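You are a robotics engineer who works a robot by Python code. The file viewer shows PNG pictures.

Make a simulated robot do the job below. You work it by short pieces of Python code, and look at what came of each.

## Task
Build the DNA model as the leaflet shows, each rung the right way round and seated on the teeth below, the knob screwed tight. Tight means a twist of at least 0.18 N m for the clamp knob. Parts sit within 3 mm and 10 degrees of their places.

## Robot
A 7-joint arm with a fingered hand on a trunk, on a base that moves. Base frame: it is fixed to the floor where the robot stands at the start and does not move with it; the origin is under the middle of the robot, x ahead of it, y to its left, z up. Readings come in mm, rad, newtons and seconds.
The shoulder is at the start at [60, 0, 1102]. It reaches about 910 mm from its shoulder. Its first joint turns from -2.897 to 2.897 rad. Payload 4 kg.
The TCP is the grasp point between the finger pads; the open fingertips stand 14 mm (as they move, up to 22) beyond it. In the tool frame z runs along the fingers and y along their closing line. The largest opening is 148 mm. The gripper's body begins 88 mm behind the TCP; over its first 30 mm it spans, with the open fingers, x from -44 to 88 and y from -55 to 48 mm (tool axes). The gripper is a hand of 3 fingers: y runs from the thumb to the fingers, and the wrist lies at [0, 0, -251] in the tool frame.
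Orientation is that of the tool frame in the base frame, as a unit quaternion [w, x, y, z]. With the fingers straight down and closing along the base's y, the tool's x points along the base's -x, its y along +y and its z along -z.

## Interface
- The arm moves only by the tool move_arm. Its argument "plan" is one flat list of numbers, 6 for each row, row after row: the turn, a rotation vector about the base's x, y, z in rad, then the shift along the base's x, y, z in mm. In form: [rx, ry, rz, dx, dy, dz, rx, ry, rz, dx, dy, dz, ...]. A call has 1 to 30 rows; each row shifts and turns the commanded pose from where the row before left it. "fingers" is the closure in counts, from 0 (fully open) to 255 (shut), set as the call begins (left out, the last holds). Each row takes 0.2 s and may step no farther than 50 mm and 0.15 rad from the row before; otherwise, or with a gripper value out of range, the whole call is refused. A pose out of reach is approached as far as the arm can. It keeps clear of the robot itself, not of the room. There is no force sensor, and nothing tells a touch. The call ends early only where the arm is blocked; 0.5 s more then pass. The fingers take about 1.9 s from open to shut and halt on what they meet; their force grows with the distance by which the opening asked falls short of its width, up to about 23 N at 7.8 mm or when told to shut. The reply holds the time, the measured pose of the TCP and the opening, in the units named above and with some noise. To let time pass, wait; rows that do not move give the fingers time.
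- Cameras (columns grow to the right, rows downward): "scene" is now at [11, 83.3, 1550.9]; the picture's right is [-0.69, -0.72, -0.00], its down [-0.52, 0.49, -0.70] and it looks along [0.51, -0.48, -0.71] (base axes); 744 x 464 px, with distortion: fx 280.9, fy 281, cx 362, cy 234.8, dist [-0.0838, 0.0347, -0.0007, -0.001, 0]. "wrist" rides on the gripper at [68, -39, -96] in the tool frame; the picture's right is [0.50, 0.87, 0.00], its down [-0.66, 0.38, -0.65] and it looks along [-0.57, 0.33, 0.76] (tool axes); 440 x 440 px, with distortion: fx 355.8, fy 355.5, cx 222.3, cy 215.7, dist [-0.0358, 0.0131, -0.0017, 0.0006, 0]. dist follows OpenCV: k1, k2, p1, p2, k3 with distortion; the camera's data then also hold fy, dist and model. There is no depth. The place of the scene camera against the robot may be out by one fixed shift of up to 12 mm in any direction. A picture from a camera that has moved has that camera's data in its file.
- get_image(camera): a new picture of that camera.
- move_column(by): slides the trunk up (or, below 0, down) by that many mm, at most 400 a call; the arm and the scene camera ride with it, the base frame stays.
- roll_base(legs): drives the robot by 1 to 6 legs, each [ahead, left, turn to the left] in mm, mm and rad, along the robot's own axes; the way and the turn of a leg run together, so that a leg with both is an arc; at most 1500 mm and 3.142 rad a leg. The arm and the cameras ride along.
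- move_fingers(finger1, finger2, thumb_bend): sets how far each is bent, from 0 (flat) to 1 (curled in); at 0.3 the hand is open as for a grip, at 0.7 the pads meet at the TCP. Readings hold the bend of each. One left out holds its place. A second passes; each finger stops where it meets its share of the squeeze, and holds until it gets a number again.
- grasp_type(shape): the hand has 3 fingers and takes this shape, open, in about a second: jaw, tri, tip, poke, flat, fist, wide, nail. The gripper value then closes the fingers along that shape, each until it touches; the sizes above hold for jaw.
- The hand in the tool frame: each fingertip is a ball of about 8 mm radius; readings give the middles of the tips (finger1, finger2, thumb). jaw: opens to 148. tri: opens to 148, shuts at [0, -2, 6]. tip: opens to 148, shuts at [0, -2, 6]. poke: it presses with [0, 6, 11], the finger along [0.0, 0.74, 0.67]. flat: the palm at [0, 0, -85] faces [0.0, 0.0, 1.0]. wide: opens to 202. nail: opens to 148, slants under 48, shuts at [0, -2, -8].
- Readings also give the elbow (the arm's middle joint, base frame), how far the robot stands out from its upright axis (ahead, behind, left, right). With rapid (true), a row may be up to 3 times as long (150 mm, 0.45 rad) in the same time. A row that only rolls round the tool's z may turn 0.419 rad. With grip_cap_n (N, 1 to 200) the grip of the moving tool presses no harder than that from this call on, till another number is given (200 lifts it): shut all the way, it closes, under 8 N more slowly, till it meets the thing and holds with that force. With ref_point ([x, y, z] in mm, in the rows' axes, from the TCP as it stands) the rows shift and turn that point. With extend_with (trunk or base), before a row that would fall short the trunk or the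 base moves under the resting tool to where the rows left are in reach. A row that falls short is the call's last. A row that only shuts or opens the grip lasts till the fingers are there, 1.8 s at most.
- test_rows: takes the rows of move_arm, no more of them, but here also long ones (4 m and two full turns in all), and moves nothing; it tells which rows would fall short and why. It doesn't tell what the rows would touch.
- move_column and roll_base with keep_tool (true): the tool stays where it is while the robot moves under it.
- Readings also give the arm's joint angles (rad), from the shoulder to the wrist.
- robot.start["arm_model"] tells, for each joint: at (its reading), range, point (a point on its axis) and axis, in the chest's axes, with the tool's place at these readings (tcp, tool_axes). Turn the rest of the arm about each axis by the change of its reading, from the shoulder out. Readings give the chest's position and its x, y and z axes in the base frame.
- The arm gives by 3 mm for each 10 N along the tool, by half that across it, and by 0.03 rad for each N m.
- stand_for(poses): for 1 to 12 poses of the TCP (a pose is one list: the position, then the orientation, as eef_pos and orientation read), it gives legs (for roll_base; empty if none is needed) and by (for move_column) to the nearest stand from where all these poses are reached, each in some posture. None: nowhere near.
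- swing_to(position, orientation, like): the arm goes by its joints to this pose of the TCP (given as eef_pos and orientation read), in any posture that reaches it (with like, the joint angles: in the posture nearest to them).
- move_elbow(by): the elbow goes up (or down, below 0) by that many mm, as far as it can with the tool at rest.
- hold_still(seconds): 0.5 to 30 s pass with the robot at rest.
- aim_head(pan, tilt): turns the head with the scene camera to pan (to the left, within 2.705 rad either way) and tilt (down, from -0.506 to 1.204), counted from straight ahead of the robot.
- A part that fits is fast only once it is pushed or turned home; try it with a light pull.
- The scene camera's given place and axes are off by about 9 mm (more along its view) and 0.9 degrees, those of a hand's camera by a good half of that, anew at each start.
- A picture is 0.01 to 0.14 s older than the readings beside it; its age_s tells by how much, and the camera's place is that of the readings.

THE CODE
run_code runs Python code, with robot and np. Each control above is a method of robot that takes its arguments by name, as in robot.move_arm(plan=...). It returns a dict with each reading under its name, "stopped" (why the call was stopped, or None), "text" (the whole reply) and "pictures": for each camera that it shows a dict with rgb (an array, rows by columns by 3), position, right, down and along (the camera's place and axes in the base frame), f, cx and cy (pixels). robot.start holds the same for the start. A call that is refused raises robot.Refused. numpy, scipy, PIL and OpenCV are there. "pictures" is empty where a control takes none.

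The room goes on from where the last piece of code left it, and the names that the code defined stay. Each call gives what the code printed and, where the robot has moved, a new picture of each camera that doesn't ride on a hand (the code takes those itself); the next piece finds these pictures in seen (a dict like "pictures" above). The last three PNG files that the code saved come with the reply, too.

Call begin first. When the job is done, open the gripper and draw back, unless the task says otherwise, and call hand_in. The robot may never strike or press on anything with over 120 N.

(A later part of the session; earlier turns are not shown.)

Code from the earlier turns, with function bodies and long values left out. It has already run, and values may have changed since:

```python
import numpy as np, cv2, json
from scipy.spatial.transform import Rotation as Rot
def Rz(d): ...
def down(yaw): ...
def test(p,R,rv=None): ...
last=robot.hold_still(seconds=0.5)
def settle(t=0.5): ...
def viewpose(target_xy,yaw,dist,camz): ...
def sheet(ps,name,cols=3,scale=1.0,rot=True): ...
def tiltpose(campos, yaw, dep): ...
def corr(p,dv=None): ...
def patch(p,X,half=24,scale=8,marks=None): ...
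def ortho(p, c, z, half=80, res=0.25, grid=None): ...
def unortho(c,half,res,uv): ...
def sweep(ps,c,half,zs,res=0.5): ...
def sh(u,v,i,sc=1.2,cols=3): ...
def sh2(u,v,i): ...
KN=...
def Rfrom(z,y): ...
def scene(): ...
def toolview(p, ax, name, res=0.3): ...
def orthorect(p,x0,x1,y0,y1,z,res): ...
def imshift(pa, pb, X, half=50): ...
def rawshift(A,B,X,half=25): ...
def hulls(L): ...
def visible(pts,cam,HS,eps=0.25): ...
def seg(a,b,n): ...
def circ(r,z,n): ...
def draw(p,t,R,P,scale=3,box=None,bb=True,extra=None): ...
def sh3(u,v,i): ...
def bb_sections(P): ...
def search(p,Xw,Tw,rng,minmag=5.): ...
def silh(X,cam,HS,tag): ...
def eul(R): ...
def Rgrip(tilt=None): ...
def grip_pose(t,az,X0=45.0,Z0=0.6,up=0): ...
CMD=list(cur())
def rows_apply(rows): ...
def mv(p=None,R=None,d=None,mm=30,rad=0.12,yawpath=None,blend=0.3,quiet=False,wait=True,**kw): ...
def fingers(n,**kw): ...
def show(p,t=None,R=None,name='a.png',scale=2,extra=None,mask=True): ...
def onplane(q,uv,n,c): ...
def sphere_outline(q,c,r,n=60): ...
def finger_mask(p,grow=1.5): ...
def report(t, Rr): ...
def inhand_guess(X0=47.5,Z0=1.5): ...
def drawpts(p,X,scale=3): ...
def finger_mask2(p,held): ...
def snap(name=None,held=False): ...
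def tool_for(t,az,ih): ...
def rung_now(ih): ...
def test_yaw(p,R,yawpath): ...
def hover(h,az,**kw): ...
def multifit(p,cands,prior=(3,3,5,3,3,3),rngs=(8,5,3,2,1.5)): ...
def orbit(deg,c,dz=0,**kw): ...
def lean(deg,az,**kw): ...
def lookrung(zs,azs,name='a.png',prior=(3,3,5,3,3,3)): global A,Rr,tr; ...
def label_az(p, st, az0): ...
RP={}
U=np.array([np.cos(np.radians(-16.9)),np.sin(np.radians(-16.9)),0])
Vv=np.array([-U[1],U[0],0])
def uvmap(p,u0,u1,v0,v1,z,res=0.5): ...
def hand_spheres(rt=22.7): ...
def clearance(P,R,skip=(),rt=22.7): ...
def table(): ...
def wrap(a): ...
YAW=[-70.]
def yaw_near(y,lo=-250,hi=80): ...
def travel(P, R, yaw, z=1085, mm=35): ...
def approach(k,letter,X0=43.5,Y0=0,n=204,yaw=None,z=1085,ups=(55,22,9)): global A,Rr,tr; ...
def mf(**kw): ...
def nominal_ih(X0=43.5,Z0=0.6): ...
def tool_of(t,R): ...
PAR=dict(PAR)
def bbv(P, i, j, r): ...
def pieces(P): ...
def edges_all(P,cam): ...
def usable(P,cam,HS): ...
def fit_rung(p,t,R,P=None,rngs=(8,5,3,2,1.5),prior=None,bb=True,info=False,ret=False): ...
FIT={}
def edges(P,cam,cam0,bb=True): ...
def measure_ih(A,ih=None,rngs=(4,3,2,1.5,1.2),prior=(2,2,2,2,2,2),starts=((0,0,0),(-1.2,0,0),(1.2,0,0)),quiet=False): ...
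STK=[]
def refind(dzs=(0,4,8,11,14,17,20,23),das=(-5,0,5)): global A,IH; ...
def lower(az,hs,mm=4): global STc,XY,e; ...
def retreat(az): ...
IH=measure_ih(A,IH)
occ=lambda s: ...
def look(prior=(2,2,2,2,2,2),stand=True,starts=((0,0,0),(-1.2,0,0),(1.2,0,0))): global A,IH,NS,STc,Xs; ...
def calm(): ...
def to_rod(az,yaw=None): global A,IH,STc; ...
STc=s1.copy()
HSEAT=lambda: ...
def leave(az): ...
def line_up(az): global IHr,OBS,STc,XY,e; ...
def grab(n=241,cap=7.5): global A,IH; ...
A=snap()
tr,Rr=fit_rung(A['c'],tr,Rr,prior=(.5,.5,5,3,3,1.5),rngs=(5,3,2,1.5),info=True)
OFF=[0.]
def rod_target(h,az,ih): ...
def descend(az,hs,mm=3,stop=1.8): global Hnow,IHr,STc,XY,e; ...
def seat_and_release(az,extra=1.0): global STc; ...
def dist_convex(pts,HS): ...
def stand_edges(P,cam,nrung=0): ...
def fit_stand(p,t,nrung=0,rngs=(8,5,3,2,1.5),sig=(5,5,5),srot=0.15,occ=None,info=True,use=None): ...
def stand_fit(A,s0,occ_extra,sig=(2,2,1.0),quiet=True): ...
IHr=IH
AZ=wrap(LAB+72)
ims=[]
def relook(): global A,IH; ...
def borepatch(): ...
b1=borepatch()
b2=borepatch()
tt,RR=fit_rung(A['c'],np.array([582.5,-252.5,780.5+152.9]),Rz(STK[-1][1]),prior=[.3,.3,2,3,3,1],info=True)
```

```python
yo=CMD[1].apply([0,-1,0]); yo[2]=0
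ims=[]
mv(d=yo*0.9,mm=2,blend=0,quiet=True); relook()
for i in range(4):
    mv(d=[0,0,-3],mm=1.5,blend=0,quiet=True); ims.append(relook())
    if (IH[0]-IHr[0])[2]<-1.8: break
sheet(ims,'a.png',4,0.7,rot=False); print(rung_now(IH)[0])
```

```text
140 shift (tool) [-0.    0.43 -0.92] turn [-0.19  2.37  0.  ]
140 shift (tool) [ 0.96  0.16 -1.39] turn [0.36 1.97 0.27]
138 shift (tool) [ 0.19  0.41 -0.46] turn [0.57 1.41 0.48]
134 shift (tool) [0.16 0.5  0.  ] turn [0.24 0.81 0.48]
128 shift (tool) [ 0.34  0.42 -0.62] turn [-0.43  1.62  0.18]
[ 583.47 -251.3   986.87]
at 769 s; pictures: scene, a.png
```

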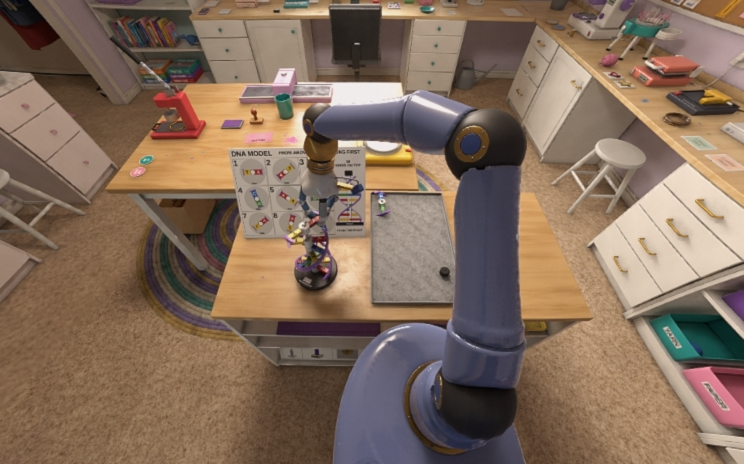

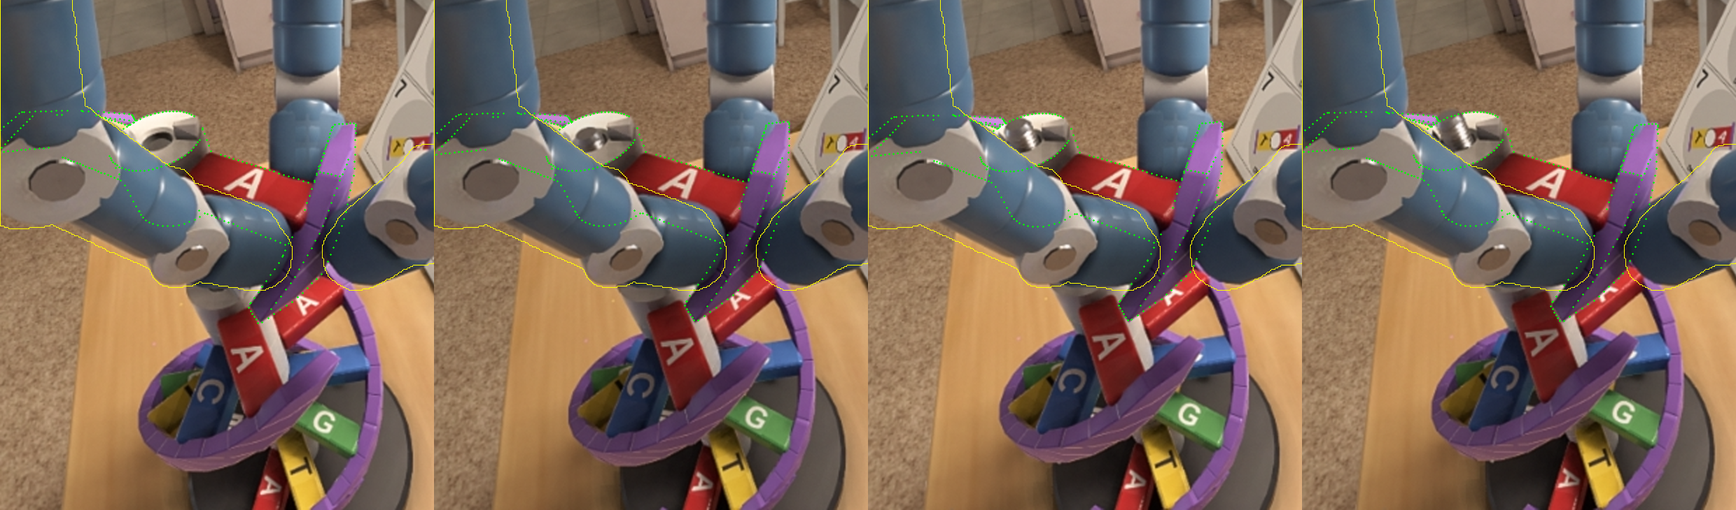

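```python
def finish(az,ztarget,step=7):
    global STc
    ims=[]
    while True:
        z=rung_now(IH)[0][2]; d=min(step,z-ztarget+0.8)
        mv(d=[0,0,-d],mm=2,blend=0,quiet=True); ims.append(relook()); print(rung_now(IH)[0],eul(rung_now(IH)[1]))
        if d<step: break
        if (IH[0]-IHr[0])[2]<-2.2: print('!! caught'); sheet(ims[-3:],'a.png',3,0.8,rot=False); return False
    i1=show(A['c'],*rung_now(IH),name=None); t=rung_now(IH)[0]; STc=np.r_[t[:2],STc[2]]
    fingers(203)
    i2=lookrung((t[2]-1.5,t[2]+1),(az-2,az+2),name=None)
    print('z',tr[2],'target',ztarget,'yaw err',wrap(eul(Rr)[0]-az))
    sheet([i1,i2],'a.png',2,0.8,rot=False); return True
finish(AZ,955.2)
```

```text
123 shift (tool) [0.07 0.32 0.34] turn [-0.63  0.51  0.01]
[ 583.66 -251.11  978.91] [-63.04   0.51  -0.63]
129 shift (tool) [ 0.75  0.14 -0.7 ] turn [0.06 1.2  0.19]
[ 583.25 -251.75  972.9 ] [-62.86   1.2    0.07]
119 shift (tool) [ 0.99  0.09 -0.58] turn [0.23 0.78 0.22]
[ 583.04 -251.89  965.78] [-62.83   0.78   0.23]
121 shift (tool) [1.27 0.07 0.09] turn [-0.33  0.2   0.96]
[ 582.75 -251.95  958.12] [-62.09   0.2   -0.32]
125 shift (tool) [ 1.55  0.25 -1.13] turn [-0.38  1.77  1.14]
[ 582.52 -252.1   955.63] [-61.92   1.77  -0.36]
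fingers 203 29.6 [[19.9, 11.8, 5.7], [-20.7, 11.5, 6.3], [-0.3, -23.2, 5.8]]
 best 174 of 207 [ 582.31 -251.52  955.12] [-61.5   -0.11  -0.26]
 rung [ 582.31 -251.52  955.12] [-61.5   -0.11  -0.26] hand in rung frame [48.49 -1.59 -1.34] rot [ 0.05  1.26 -0.27]
z 955.1179242261733 target 955.2 yaw err 1.5456206977955844
at 779 s; pictures: scene, a.png
```

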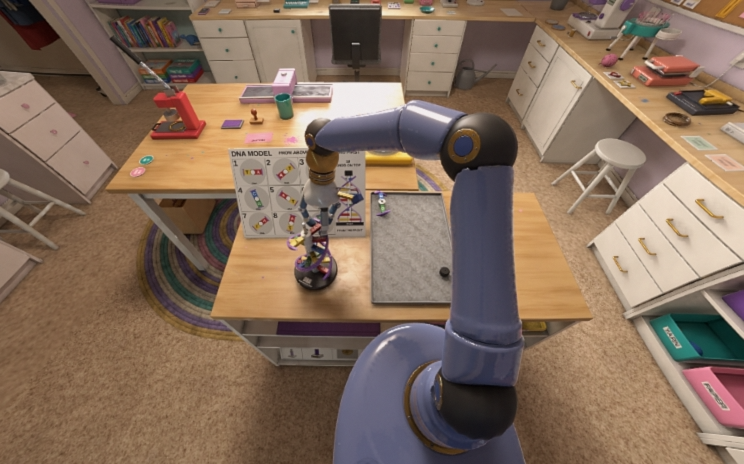

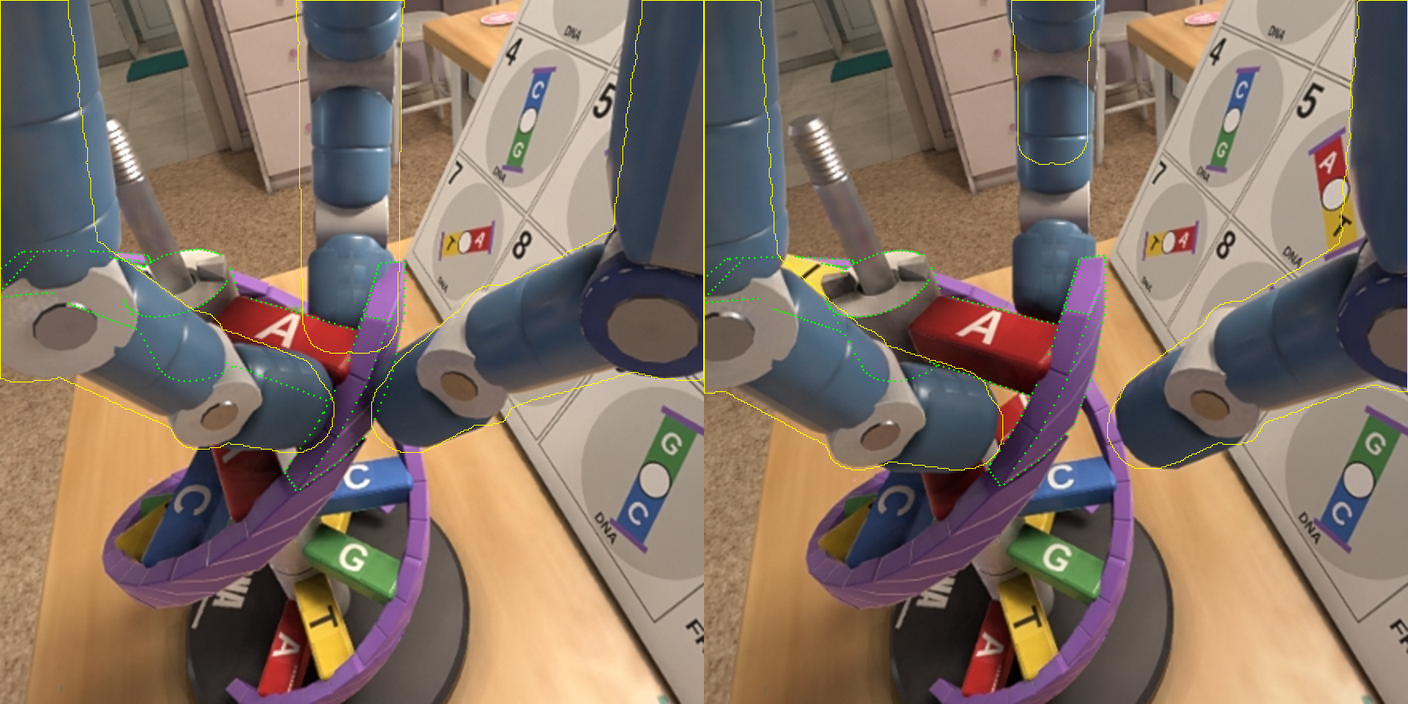

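```python
STK.append((174.6,wrap(eul(Rr)[0]))); del RP['r7']; leave(AZ); OFF[0]=0.3
print(STK, RP, YAW, KN)
import inspect
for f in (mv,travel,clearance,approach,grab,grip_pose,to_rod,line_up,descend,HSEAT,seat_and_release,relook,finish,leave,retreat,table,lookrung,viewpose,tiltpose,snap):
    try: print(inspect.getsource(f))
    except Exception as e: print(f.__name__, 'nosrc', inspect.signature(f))
```

```text
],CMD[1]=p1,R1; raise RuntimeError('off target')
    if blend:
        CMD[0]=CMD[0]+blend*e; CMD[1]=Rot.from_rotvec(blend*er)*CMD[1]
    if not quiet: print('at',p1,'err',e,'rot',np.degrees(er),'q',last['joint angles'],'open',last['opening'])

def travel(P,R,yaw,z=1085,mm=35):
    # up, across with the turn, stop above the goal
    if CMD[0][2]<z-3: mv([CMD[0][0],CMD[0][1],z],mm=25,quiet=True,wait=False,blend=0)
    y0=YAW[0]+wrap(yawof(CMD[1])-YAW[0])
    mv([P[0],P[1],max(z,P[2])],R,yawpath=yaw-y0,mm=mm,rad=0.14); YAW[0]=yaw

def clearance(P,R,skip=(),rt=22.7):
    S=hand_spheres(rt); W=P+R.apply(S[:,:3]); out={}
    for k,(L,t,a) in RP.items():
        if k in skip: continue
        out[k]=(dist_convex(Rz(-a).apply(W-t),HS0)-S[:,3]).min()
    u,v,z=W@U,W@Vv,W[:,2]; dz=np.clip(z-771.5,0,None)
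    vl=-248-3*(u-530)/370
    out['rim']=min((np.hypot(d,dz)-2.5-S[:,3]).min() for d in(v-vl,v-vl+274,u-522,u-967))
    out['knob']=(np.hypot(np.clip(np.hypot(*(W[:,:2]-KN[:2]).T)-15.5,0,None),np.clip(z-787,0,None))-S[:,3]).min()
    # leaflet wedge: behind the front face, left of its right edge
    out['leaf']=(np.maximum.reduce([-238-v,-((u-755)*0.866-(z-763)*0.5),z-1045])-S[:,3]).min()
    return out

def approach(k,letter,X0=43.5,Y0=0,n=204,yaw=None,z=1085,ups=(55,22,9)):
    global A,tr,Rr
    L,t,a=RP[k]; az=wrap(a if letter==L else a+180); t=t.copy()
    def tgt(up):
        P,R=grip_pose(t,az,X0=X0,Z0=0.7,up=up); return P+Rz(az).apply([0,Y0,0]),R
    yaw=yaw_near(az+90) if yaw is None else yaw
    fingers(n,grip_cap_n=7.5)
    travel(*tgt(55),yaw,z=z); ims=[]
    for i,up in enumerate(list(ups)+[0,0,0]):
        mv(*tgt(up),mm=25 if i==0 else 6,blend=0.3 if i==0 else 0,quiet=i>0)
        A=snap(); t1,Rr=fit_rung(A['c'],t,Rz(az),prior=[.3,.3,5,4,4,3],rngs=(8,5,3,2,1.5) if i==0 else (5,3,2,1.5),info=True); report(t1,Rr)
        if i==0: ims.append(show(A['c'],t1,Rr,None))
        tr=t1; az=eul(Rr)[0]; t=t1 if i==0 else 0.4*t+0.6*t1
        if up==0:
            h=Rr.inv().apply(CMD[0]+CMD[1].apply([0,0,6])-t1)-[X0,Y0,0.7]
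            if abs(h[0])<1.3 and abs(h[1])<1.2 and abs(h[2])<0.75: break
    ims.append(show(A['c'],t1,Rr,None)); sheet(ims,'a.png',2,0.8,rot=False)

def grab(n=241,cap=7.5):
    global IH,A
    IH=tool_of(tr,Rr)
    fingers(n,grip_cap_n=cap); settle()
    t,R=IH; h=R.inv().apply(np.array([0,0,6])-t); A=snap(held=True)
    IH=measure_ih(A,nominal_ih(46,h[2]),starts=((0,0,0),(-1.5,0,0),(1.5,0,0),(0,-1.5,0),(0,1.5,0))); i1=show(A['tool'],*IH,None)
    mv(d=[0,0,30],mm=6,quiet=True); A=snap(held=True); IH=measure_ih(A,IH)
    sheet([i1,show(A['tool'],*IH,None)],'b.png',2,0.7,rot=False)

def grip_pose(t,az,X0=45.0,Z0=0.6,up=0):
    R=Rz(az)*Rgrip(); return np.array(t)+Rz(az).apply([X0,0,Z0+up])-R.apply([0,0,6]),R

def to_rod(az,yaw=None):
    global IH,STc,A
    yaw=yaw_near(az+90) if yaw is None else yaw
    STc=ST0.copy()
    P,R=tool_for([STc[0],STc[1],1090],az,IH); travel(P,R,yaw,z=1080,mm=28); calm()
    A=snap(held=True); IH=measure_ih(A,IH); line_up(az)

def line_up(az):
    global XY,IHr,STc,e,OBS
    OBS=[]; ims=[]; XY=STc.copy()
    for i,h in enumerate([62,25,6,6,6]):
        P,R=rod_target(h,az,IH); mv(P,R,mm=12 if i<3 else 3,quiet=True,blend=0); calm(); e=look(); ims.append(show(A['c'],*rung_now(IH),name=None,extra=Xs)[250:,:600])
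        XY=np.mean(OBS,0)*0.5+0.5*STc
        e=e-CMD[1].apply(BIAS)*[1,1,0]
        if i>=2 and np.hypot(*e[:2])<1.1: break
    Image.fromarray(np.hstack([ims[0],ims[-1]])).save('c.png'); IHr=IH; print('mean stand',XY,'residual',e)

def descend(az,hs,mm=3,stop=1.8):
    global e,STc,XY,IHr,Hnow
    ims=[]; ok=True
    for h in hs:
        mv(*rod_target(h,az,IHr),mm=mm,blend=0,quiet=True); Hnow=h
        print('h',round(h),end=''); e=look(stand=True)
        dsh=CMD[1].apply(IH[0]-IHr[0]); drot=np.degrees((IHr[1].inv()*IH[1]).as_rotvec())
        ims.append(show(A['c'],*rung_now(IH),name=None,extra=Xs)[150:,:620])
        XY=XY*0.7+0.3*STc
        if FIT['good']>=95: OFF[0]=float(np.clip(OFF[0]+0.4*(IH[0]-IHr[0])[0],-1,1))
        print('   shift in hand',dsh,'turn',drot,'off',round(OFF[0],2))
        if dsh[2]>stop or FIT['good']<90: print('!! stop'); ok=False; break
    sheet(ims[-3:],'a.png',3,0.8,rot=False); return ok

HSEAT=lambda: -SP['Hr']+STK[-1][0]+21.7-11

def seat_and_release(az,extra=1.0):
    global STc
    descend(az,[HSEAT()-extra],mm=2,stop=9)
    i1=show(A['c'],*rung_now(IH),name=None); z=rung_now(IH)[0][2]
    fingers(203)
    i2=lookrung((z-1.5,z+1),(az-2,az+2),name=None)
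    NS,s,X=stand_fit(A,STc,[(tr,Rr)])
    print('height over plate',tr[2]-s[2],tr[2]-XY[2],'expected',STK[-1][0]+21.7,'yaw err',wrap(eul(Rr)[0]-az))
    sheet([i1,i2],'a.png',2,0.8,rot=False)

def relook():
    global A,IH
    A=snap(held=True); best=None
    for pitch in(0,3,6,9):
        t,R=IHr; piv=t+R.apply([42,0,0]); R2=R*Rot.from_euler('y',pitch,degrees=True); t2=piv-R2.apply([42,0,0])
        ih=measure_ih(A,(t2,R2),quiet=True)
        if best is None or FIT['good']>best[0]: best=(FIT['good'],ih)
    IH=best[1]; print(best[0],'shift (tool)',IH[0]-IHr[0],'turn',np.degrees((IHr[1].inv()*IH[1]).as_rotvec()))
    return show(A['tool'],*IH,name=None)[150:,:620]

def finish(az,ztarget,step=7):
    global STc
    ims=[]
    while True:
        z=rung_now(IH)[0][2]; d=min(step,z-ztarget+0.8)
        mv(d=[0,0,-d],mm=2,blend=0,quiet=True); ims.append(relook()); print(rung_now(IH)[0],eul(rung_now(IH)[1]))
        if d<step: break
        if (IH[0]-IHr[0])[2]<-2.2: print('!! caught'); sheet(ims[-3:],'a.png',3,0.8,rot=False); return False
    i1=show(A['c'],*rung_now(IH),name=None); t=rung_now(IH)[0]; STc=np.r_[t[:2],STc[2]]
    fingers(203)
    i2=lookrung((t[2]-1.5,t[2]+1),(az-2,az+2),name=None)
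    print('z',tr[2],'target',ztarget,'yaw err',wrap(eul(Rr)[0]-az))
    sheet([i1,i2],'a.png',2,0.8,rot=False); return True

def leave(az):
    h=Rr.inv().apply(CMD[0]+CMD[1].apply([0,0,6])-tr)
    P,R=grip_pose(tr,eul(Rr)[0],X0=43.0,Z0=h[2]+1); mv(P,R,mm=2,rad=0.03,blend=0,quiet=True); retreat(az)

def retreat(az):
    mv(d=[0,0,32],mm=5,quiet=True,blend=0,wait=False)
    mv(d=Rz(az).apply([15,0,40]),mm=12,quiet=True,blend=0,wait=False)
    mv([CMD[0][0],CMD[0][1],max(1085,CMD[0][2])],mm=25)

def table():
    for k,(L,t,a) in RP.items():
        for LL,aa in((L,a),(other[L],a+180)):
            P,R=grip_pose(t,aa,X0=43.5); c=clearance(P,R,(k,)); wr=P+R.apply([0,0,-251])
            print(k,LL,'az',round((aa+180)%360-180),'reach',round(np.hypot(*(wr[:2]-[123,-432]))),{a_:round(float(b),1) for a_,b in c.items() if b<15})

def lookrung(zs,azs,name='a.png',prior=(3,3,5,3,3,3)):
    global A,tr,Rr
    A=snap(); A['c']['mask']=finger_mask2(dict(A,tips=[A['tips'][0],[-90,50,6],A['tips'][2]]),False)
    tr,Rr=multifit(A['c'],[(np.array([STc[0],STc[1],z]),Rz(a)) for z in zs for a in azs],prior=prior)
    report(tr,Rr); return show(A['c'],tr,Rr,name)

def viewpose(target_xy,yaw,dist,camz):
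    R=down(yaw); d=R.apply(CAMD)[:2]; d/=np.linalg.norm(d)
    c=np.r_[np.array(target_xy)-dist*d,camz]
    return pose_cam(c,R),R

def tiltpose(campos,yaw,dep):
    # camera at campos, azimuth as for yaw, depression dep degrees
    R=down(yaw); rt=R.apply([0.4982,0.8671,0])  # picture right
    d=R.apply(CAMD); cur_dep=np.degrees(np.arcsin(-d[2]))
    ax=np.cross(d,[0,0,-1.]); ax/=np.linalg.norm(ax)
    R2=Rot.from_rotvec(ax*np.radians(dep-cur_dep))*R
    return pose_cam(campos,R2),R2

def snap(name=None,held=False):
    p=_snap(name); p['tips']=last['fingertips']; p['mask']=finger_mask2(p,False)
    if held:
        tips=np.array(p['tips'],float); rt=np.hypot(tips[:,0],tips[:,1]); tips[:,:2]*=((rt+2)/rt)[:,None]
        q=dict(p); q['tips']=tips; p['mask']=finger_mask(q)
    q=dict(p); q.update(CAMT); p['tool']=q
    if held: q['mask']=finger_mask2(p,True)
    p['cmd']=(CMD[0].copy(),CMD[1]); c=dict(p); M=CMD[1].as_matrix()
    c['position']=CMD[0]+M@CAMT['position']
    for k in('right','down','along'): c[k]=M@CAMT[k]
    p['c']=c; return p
at 785 s; pictures: scene
```

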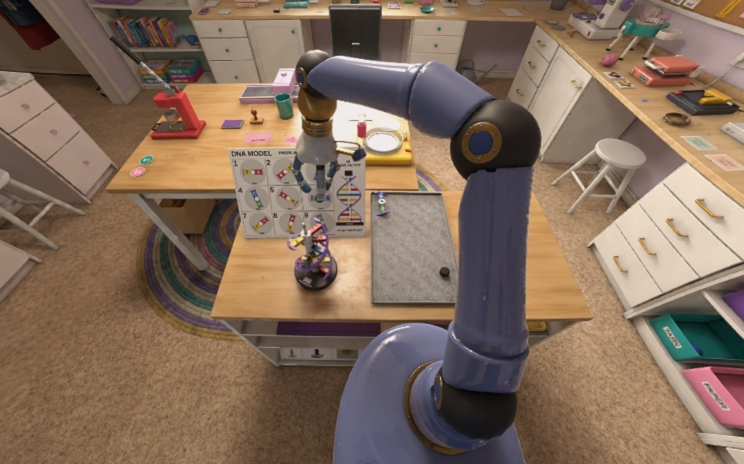

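```python
print(PAR)
L,t,a=RP['r9']; print('u,v',t@U,t@Vv,U,Vv)
table()
print(last)
```

```text
{'Rh': 13.0, 'Hh': 10.764119096549106, 'Rb': 5.316487892181641, 'bw': 6.919369895010532, 'bh': 4.613033543794919, 'Ri': 48.834735504331164, 'Ro': 54.80357538389689, 'al': 28.493337289925464, 'k': 0.611, 't': 6.785188133157634, 'zc': 10.77915170426235, 'c': 17.644175006219385, 'h': 10.887200112653531}
u,v 907.7777955136122 -292.46222753893466 [ 0.96 -0.29  0.  ] [0.29 0.96 0.  ]
r9 C az -14 reach 753 {'rim': -3.9, 'leaf': -0.1}
r9 G az 166 reach 586 {'rim': 11.2, 'leaf': -4.4}
{'stopped': None, 'text': 't: 785.3\neef_pos: [609.4, -303.3, 1083.2]\norientation: [-0.02, -0.246, 0.966, 0.076]\nopening: 29.6\nshape: jaw\nbend: [0.62, 0.62, 0.62]\nfingertips: [[19.9, 11.8, 5.7], [-20.7, 11.5, 6.3], [-0.3, -23.2, 5.8]]\njoint angles: [0.091, 0.653, 0.935, 1.344, -0.358, 1.393, -1.56]\nelbow: [340.9, -489.0, 1355.8]\ntrunk travel left (down, up): [-537.0, 53.0]\nrobot x, y, heading: [65.8, -414.5, -0.29]\nstands out: [573.0, 330.0, 329.0, 306.0]\nchest position: [66.3, -416.0, 1101.6]\nchest axes: [[0.9577, -0.2879, -0.0001], [0.2879, 0.9577, -0.0001], [0.0001, 0.0001, 1.0]]\nhead pan, tilt: [-0.002, 0.949]', 't': 785.3, 'eef_pos': [609.4, -303.3, 1083.2], 'orientation': [-0.02, -0.246, 0.966, 0.076], 'opening': 29.6, 'shape': 'jaw', 'bend': [0.62, 0.62, 0.62], 'fingertips': [[19.9, 11.8, 5.7], [-20.7, 11.5, 6.3], [-0.3, -23.2, 5.8]], 'joint angles': [0.091, 0.653, 0.935, 1.344, -0.358, 1.393, -1.56], 'elbow': [340.9, -489.0, 1355.8], 'trunk travel left (down, up)': [-537.0, 53.0], 'robot x, y, heading': [65.8, -414.5, -0.29], 'stands out': [573.0, 330.0, 329.0, 306.0], 'chest position': [66.3, -416.0, 1101.6], 'chest axes': [[0.9577, -0.2879, -0.0001], [0.2879, 0.9577, -0.0001], [0.0001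, 0.0001, 1.0]], 'head pan, tilt': [-0.002, 0.949], 'pictures': {}}
at 785 s; pictures: none, as the robot has not moved
```

```python
def cgrip(t,az,up=0,lu=8,lv=7,c=4.2,zc=3.0):
    # az: heading of the bar's far end; fingers on the left side, thumb on the right
    ex=Rz(az).apply([1,0,0]); ey=Rz(az).apply([0,1,0])
    R=Rot.from_rotvec(np.radians(-lu)*ey+np.radians(lv)*ex)*down(az)
    return np.array(t)+c*ey+[0,0,zc+up]-R.apply([0,0,6]),R
L,t,a=RP['r9']
for up in (0,20,55,120,200,300):
    P,R=cgrip(t,a,up); wr=P+R.apply([0,0,-251])
    print(up,P,'wrist',wr,np.linalg.norm(wr-[123,-432,1101]).round(),{k:round(float(v),1) for k,v in clearance(P,R,rt=32).items()})
P,R=cgrip(t,a,0); print(Rz(-a).apply(P+R.apply([[27.7,16,6],[-27.7,16,6],[0,-32,6]])-t))
print(R.apply([0,0,-1])@U,R.apply([0,0,-1])@Vv)
test(*cgrip(t,a,0))
```

```text
0 [ 783.57 -540.16  784.2 ] wrist [ 742.49 -561.53 1030.89] 637.0 {'r9': 3.9, 'rim': 11.5, 'knob': 216.1, 'leaf': 17.2}
20 [ 783.57 -540.16  804.2 ] wrist [ 742.49 -561.53 1050.89] 635.0 {'r9': 8.7, 'rim': 22.6, 'knob': 225.0, 'leaf': 17.2}
55 [ 783.57 -540.16  839.2 ] wrist [ 742.49 -561.53 1085.89] 633.0 {'r9': 36.2, 'rim': 53.4, 'knob': 243.4, 'leaf': 17.2}
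120 [ 783.57 -540.16  904.2 ] wrist [ 742.49 -561.53 1150.89] 635.0 {'r9': 98.1, 'rim': 116.5, 'knob': 285.2, 'leaf': 17.2}
200 [ 783.57 -540.16  984.2 ] wrist [ 742.49 -561.53 1230.89] 646.0 {'r9': 177.3, 'rim': 195.6, 'knob': 343.5, 'leaf': 17.2}
300 [ 783.57 -540.16 1084.2 ] wrist [ 742.49 -561.53 1330.89] 673.0 {'r9': 276.9, 'rim': 295.1, 'knob': 416.8, 'leaf': 31.0}
[[-27.57  20.32   1.1 ]
 [ 27.29  19.85   8.79]
 [  0.27 -27.56  -0.89]]
-0.1318160691490224 -0.12904707609518673
every row is in reach
fingertips at the last pose, as now bent (base frame): [[768.0, -525.0, 778.0], [807.0, -533.0, 783.0], [780.0, -562.0, 776.0]]
at 785 s; pictures: scene
```

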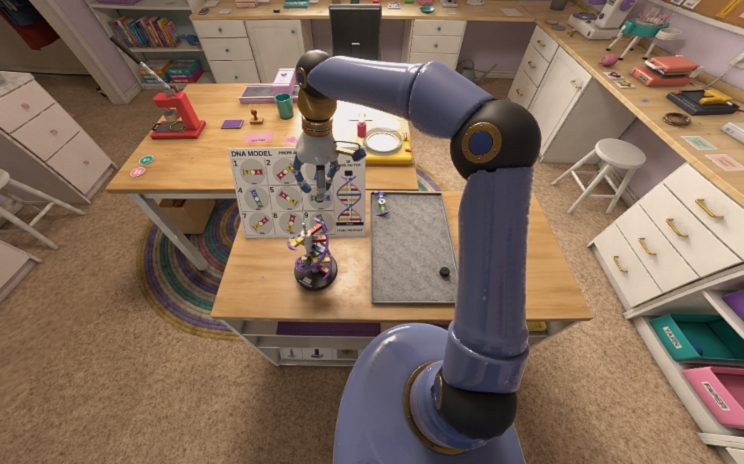

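```python
cg=lambda t,a,up: cgrip(t,a,up,lu=6,lv=4,zc=1.5)
fingers(170,grip_cap_n=7.5)
P,R=cg(t,a,60)
travel(P-90*U-50*Vv,R,a)
mv(P-60*U-40*Vv+[0,0,40],R,mm=25)
mv(P,R,mm=12)
print(clearance(*CMD,rt=32))
A=snap(); tr,Rr=fit_rung(A['c'],t,Rz(a),prior=[.3,.3,5,4,4,3],info=True); report(tr,Rr); show(A['c'],tr,Rr,'a.png')
```

```text
fingers 170 49.0 [[27.5, 16.2, 5.6], [-28.2, 16.3, 5.8], [-0.1, -33.5, 6.1]]
at [ 683.2 -559.  1082.6] err [ 0.01  2.58 -2.4 ] rot [ 0.05 -0.11  0.11] q [0.347, 0.698, 0.707, 1.15, -0.389, 1.316, -1.34] open 49.0
at [ 716.7 -563.4  881.8] err [ 1.9  -2.67 -0.95] rot [ 0.05 -0.11  0.11] q [0.283, 1.0, 0.602, 1.236, -0.531, 0.951, -1.278] open 49.0
at [ 784.4 -540.1  843.9] err [ 0.56 -0.2   1.15] rot [ 0.05 -0.11  0.11] q [0.091, 1.271, 0.576, 0.752, -0.538, 1.112, -1.33] open 49.0
{'r9': np.float64(41.2388538928752), 'rim': np.float64(57.08058014027928), 'knob': np.float64(254.28808767775683), 'leaf': np.float64(12.07121752158804)}
 fit n 269 med 0.18 inl 0.84 rung [ 785.56 -542.8   774.42] [-13.86   0.18  -0.06] hand in rung frame [-1.75  2.74 62.73] rot [-90.55  -4.87   6.23]
at 794 s; pictures: scene, a.png
```

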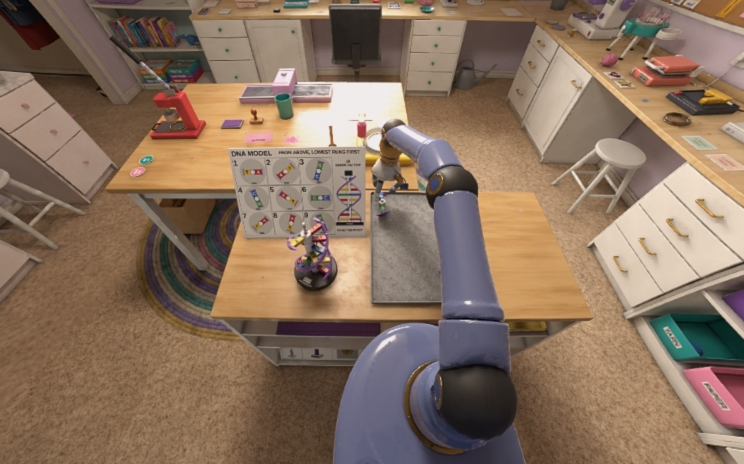

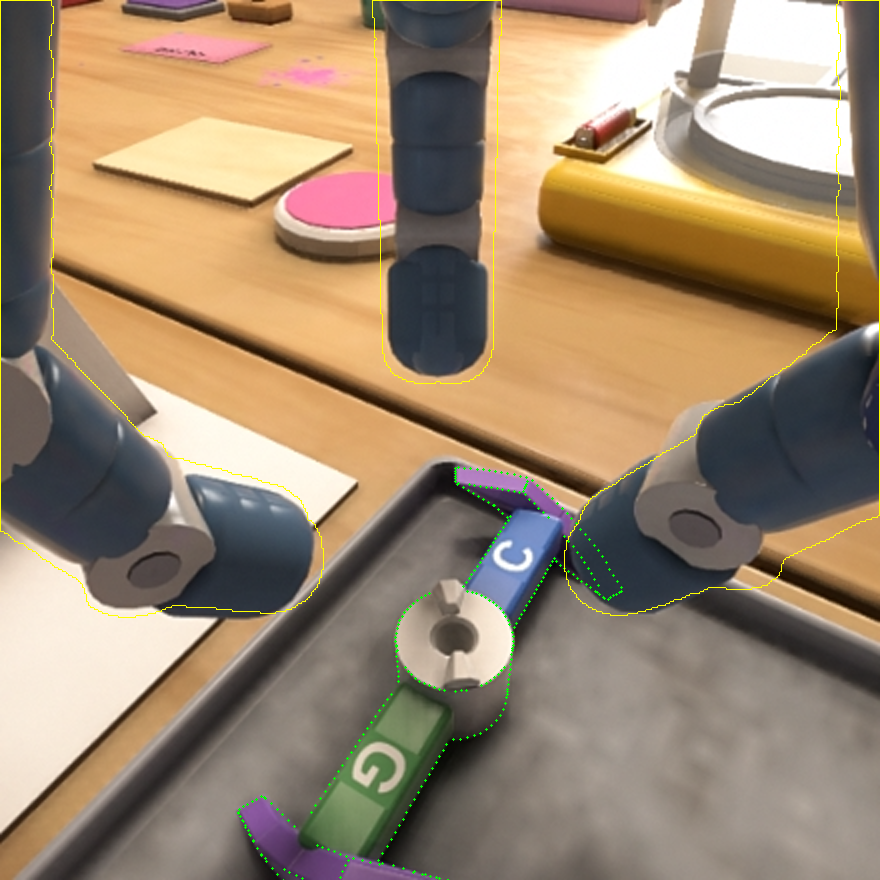

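```python
t=tr.copy(); a=eul(Rr)[0]; ims=[]
for up in (25,8,0):
    mv(*cg(t,a,up),mm=6,blend=0,quiet=True); calm()
    A=snap(); tr,Rr=fit_rung(A['c'],t,Rz(a),prior=[.3,.3,5,4,4,3],rngs=(5,3,2,1.5),info=True); report(tr,Rr); t=0.4*t+0.6*tr; a=eul(Rr)[0]
    ims.append(show(A['c'],tr,Rr,None))
print(Rr.inv().apply(CMD[0]+CMD[1].apply(last['fingertips'])-tr))
sheet(ims[1:],'a.png',2,0.8,rot=False)
```

```text
fit n 326 med 0.2 inl 0.83 rung [ 785.4  -542.29  773.87] [-14.07   0.16  -0.25] hand in rung frame [ 0.19  3.63 27.06] rot [-90.53  -4.71   6.17]
 fit n 324 med 0.21 inl 0.82 rung [ 784.38 -542.68  774.26] [-13.76   0.17  -0.12] hand in rung frame [1.01 4.62 9.34] rot [-91.06  -4.83   6.18]
 fit n 313 med 0.18 inl 0.81 rung [ 783.59 -542.86  774.43] [-13.97   0.12  -0.14] hand in rung frame [1.1  4.74 1.28] rot [-90.54  -4.82   6.14]
[[-26.41  20.88  -0.09]
 [ 29.    20.97   5.65]
 [  1.46 -28.67  -1.22]]
at 801 s; pictures: scene, a.png
```

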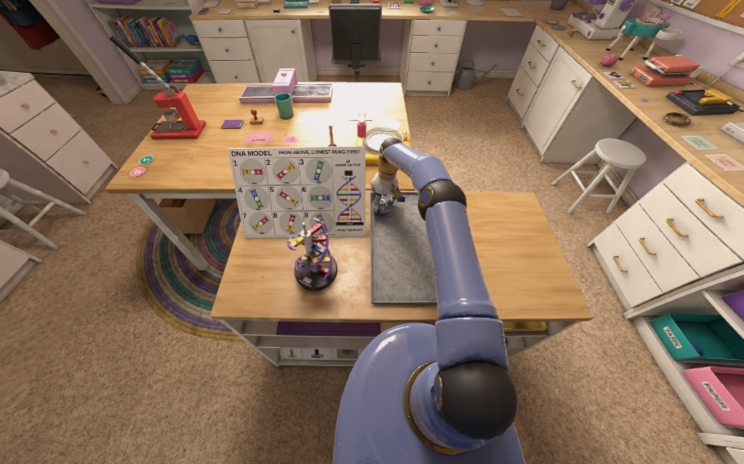

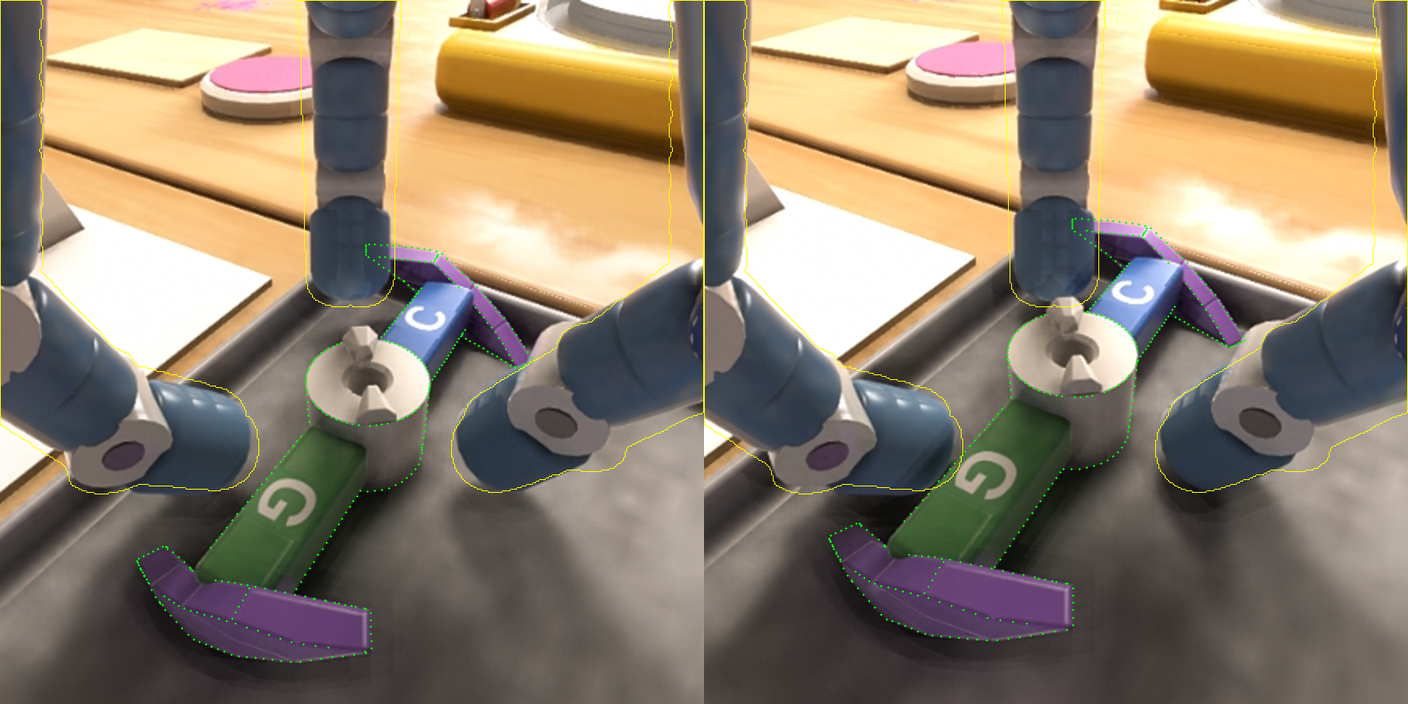

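```python
mv(d=Rr.apply([-1,-1.2,-0.5]),mm=2,blend=0,quiet=True)
IH=tool_of(tr,Rr)
fingers(225,grip_cap_n=6); settle()
A=snap(held=True); IH=measure_ih(A,IH); i1=show(A['tool'],*IH,None); print(rung_now(IH)[0],eul(rung_now(IH)[1]))
mv(d=[0,0,8],mm=3,blend=0,quiet=True); calm()
A=snap(held=True); IH=measure_ih(A,IH); print(rung_now(IH)[0],eul(rung_now(IH)[1]))
sheet([i1,show(A['tool'],*IH,None)],'a.png',2,0.8,rot=False)
```

```text
fingers 225 27.4 [[14.9, 10.0, 5.5], [-16.4, 10.1, 4.9], [-0.3, -22.1, 5.2]]
 ih 252 / 283 axis in rung [-0.76  3.27 -0.66] rot [-91.43  -8.72   5.51] hub [-0.86 -3.25  5.4 ] open 26.0
[ 784.54 -542.84  775.65] [-13.02  -0.6    3.75]
 ih 260 / 287 axis in rung [-0.64  3.13 -1.53] rot [-91.39 -10.51   6.61] hub [-0.82 -3.17  4.64] open 28.1
[ 784.44 -542.78  784.41] [-13.16   0.46   5.56]
at 806 s; pictures: scene, a.png
```

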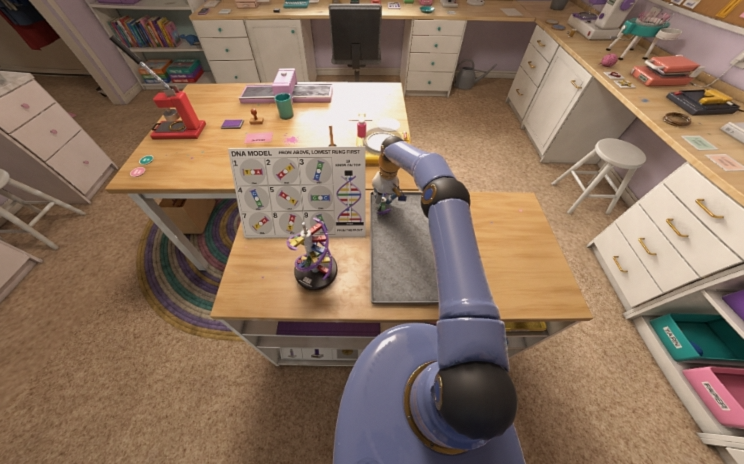

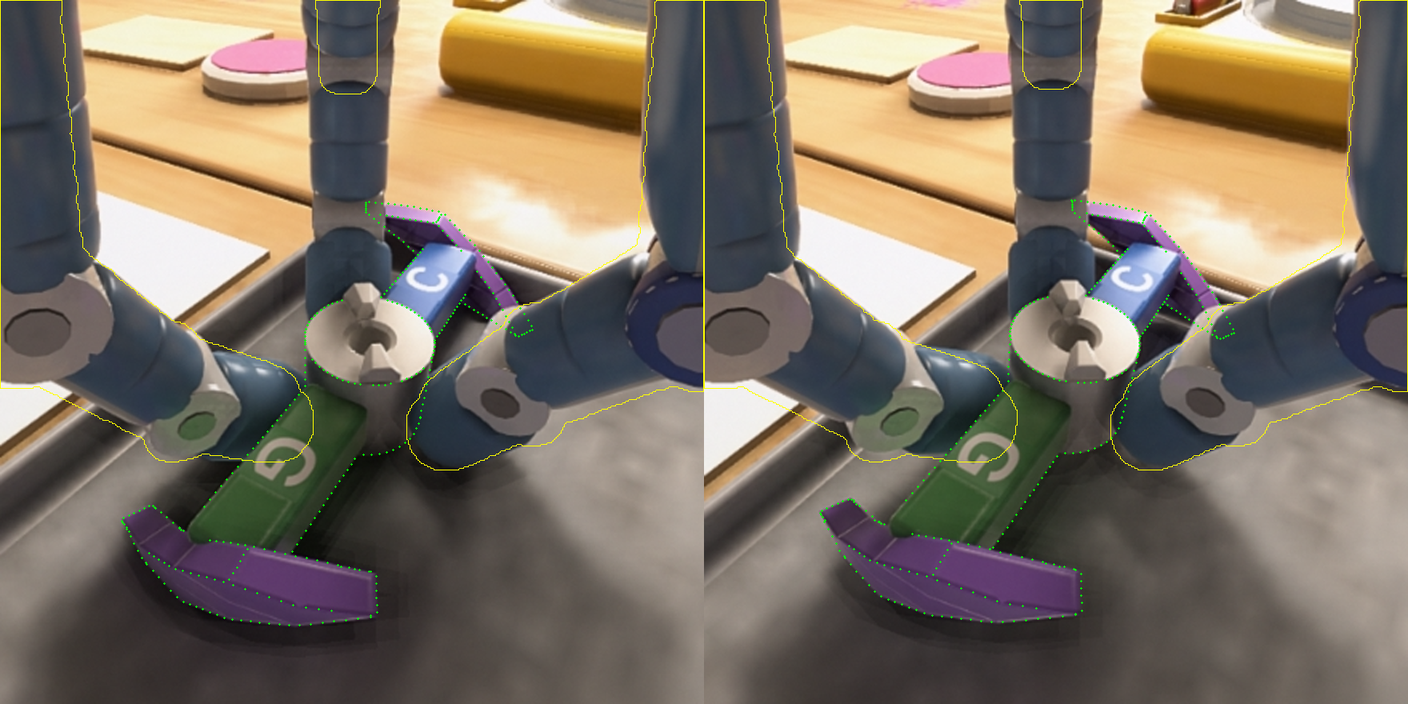

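```python
tg=790*U-385*Vv
P,R=tool_for(tg+[0,0,790],-15,IH); mv(d=[0,0,5],mm=3,quiet=True,blend=0); mv(P,R,mm=10,rad=0.02); calm()
A=snap(held=True); IH=measure_ih(A,IH); i1=show(A['tool'],*IH,None); print(rung_now(IH)[0],eul(rung_now(IH)[1]))
P,R=tool_for(tg+[0,0,776],-15,IH); mv(P,R,mm=3,rad=0.02,blend=0); calm()
A=snap(held=True); IH=measure_ih(A,IH); print(rung_now(IH)[0],eul(rung_now(IH)[1]))
sheet([i1,show(A['tool'],*IH,None)],'a.png',2,0.8,rot=False)
```

```text
at [ 644.1 -594.9  795.1] err [ 0.56 -0.4   0.67] rot [-0.   -0.07  0.08] q [0.298, 0.972, 0.44, 1.564, -0.665, 0.639, -1.121] open 26.9
 ih 241 / 297 axis in rung [-0.78  3.35 -1.22] rot [-91.65  -9.88   5.86] hub [-0.94 -3.36  4.93] open 26.9
[ 644.23 -598.38  789.94] [-14.58  -0.74  -0.64]
at [ 642.6 -595.2  780.1] err [-0.92 -0.86 -0.65] rot [-0.19 -0.23  0.49] q [0.3, 1.005, 0.435, 1.552, -0.667, 0.627, -1.126] open 27.3
 ih 238 / 275 axis in rung [-0.96  3.61 -1.29] rot [-90.56 -10.91   6.1 ] hub [-1.05 -3.66  4.94] open 27.3
[ 643.98 -598.35  776.  ] [-16.13   0.23   1.03]
at 814 s; pictures: scene, a.png
```

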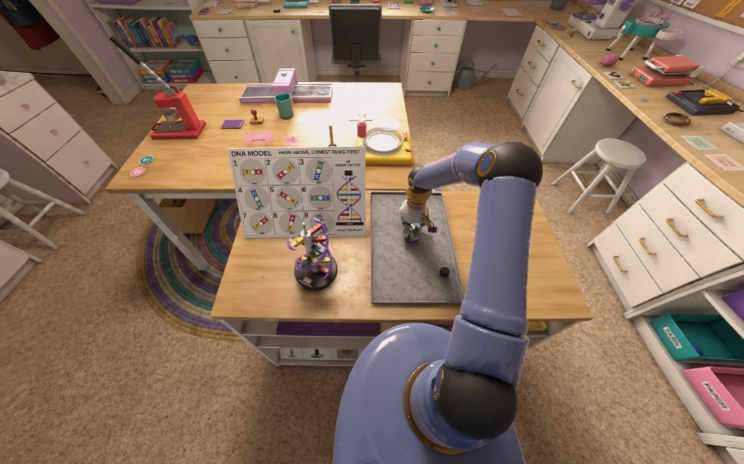

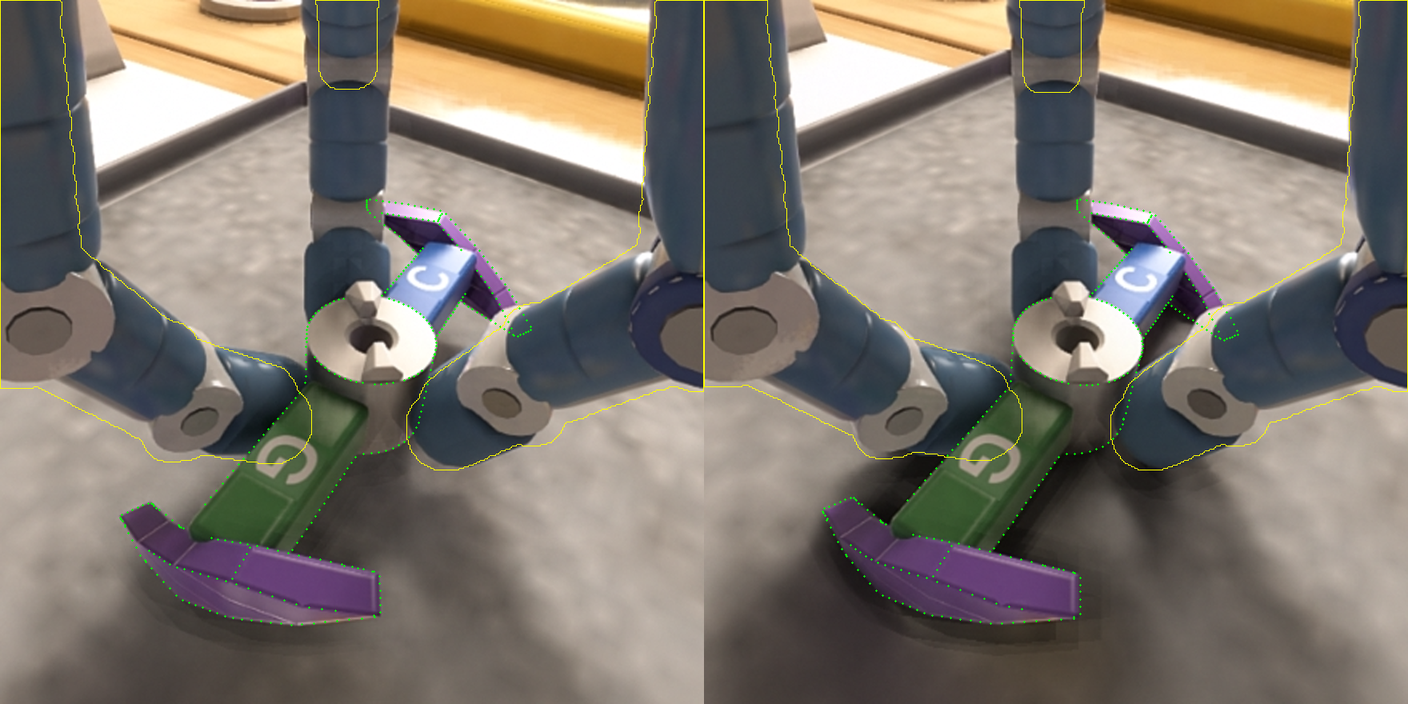

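```python
mv(d=[0,0,-0.5],mm=2,blend=0,quiet=True)
t,R_=rung_now(IH)
fingers(170)
mv(d=[0,0,25],mm=6,quiet=True,blend=0)
A=snap(); tr,Rr=fit_rung(A['c'],t-[0,0,1],Rz(-16),prior=[.3,.3,5,4,4,3],info=True); report(tr,Rr)
RP['r9']=('C',tr.copy(),eul(Rr)[0]); table()
mv(d=[0,0,40],mm=12,quiet=True,blend=0)
approach('r9','G',X0=44.5,n=205,z=860)
```

```text
fingers 170 49.6 [[28.7, 15.6, 5.1], [-28.1, 15.2, 6.2], [0.1, -31.9, 6.5]]
 fit n 320 med 0.19 inl 0.8 rung [ 644.08 -598.23  773.95] [-16.12   0.33   0.19] hand in rung frame [-1.17  3.58 25.32] rot [-90.58 -10.07   6.2 ]
r9 C az -16 reach 631 {}
r9 G az 164 reach 463 {}
fingers 205 29.1 [[18.7, 11.4, 6.3], [-18.7, 10.8, 5.5], [-0.4, -23.0, 6.2]]
at [ 600.  -586.3  861.7] err [-0.43 -0.69  1.7 ] rot [ 0.24 -0.21  0.32] q [0.133, 0.667, 0.14, 1.831, -0.161, 0.494, 0.089] open 29.1
at [ 598.7 -586.1  833.9] err [-1.73 -0.49 -1.67] rot [ 0.24 -0.21  0.32] q [0.124, 0.723, 0.126, 1.834, -0.168, 0.436, 0.096] open 29.1
 fit n 144 med 0.36 inl 0.69 rung [ 643.76 -600.55  774.85] [162.98  -0.11   0.11] hand in rung frame [45.42 -1.22 54.21] rot [ 0.99  0.15 -0.2 ]
 fit n 166 med 0.19 inl 0.76 rung [ 641.58 -600.32  776.13] [163.99  -0.24  -0.47] hand in rung frame [42.42 -1.34 21.24] rot [-1.01  0.25  0.47]
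 fit n 206 med 0.2 inl 0.69 rung [ 640.63 -601.05  776.45] [164.14  -0.14  -0.33] hand in rung frame [42.95 -1.28  8.76] rot [-0.14  0.14  0.33]
 fit n 182 med 0.19 inl 0.73 rung [ 641.01 -601.24  776.34] [164.29  -0.07  -0.38] hand in rung frame [44.29 -0.64  0.42] rot [-0.15  0.07  0.38]
at 833 s; pictures: scene, a.png
```

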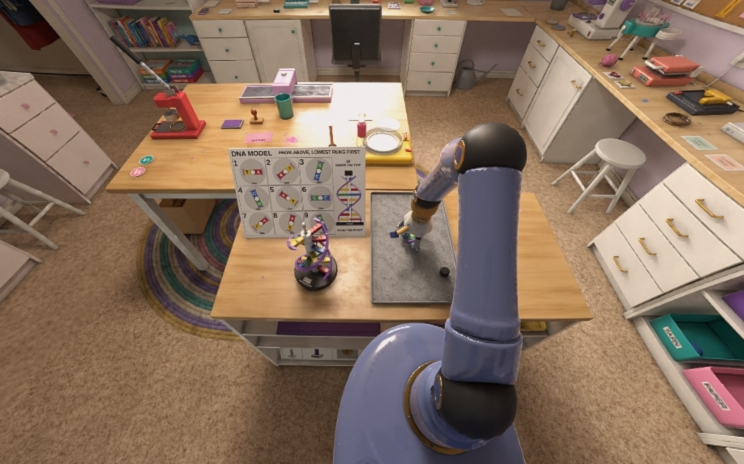

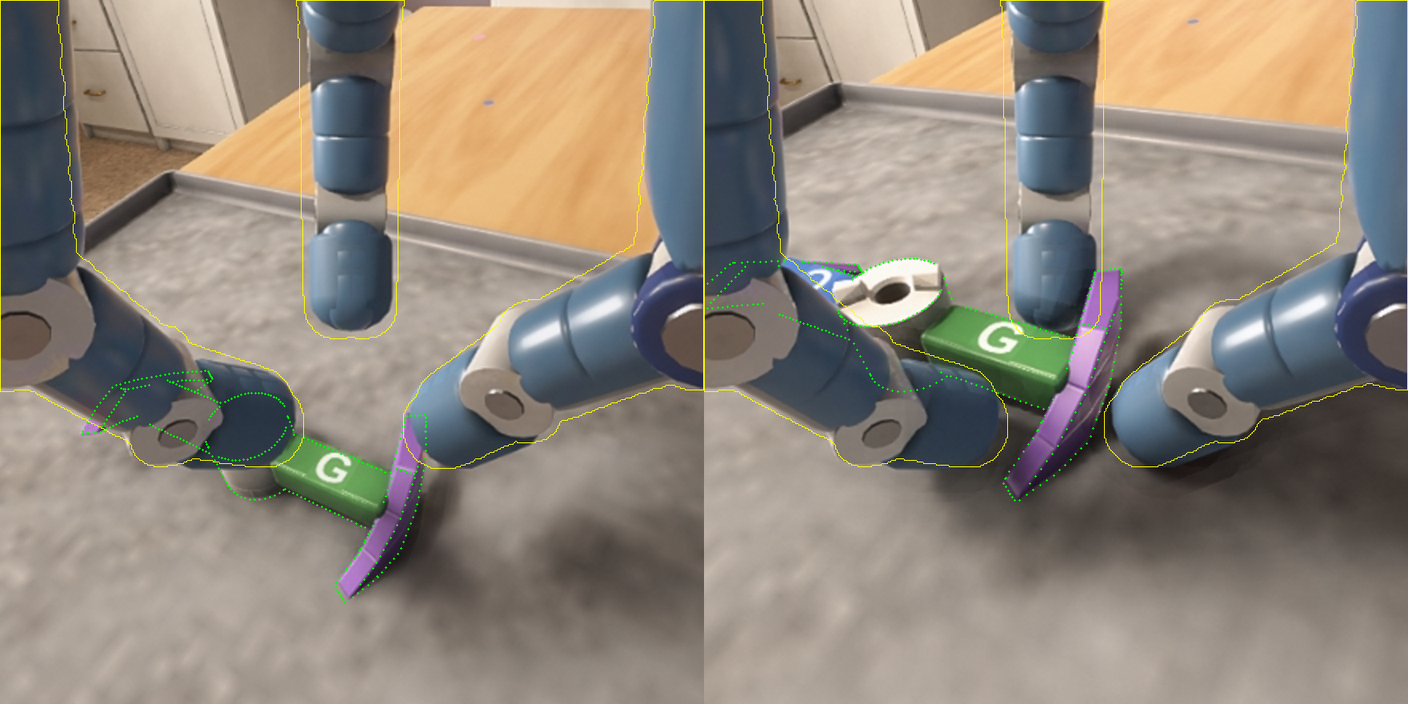

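```python
grab()
```

```text
fingers 241 17.8 [[13.2, 7.0, 5.3], [-13.0, 6.8, 5.1], [-0.6, -14.5, 4.8]]
 ih 122 / 164 axis in rung [45.53 -0.62 -1.51] rot [-0.04  1.1  -0.32] hub [-0.59 45.09 12.5 ] open 17.8
 ih 138 / 173 axis in rung [46.21 -1.19 -0.99] rot [-0.19  0.95  0.07] hub [-1.03 45.69 13.01] open 17.4
at 837 s; pictures: scene, b.png
```

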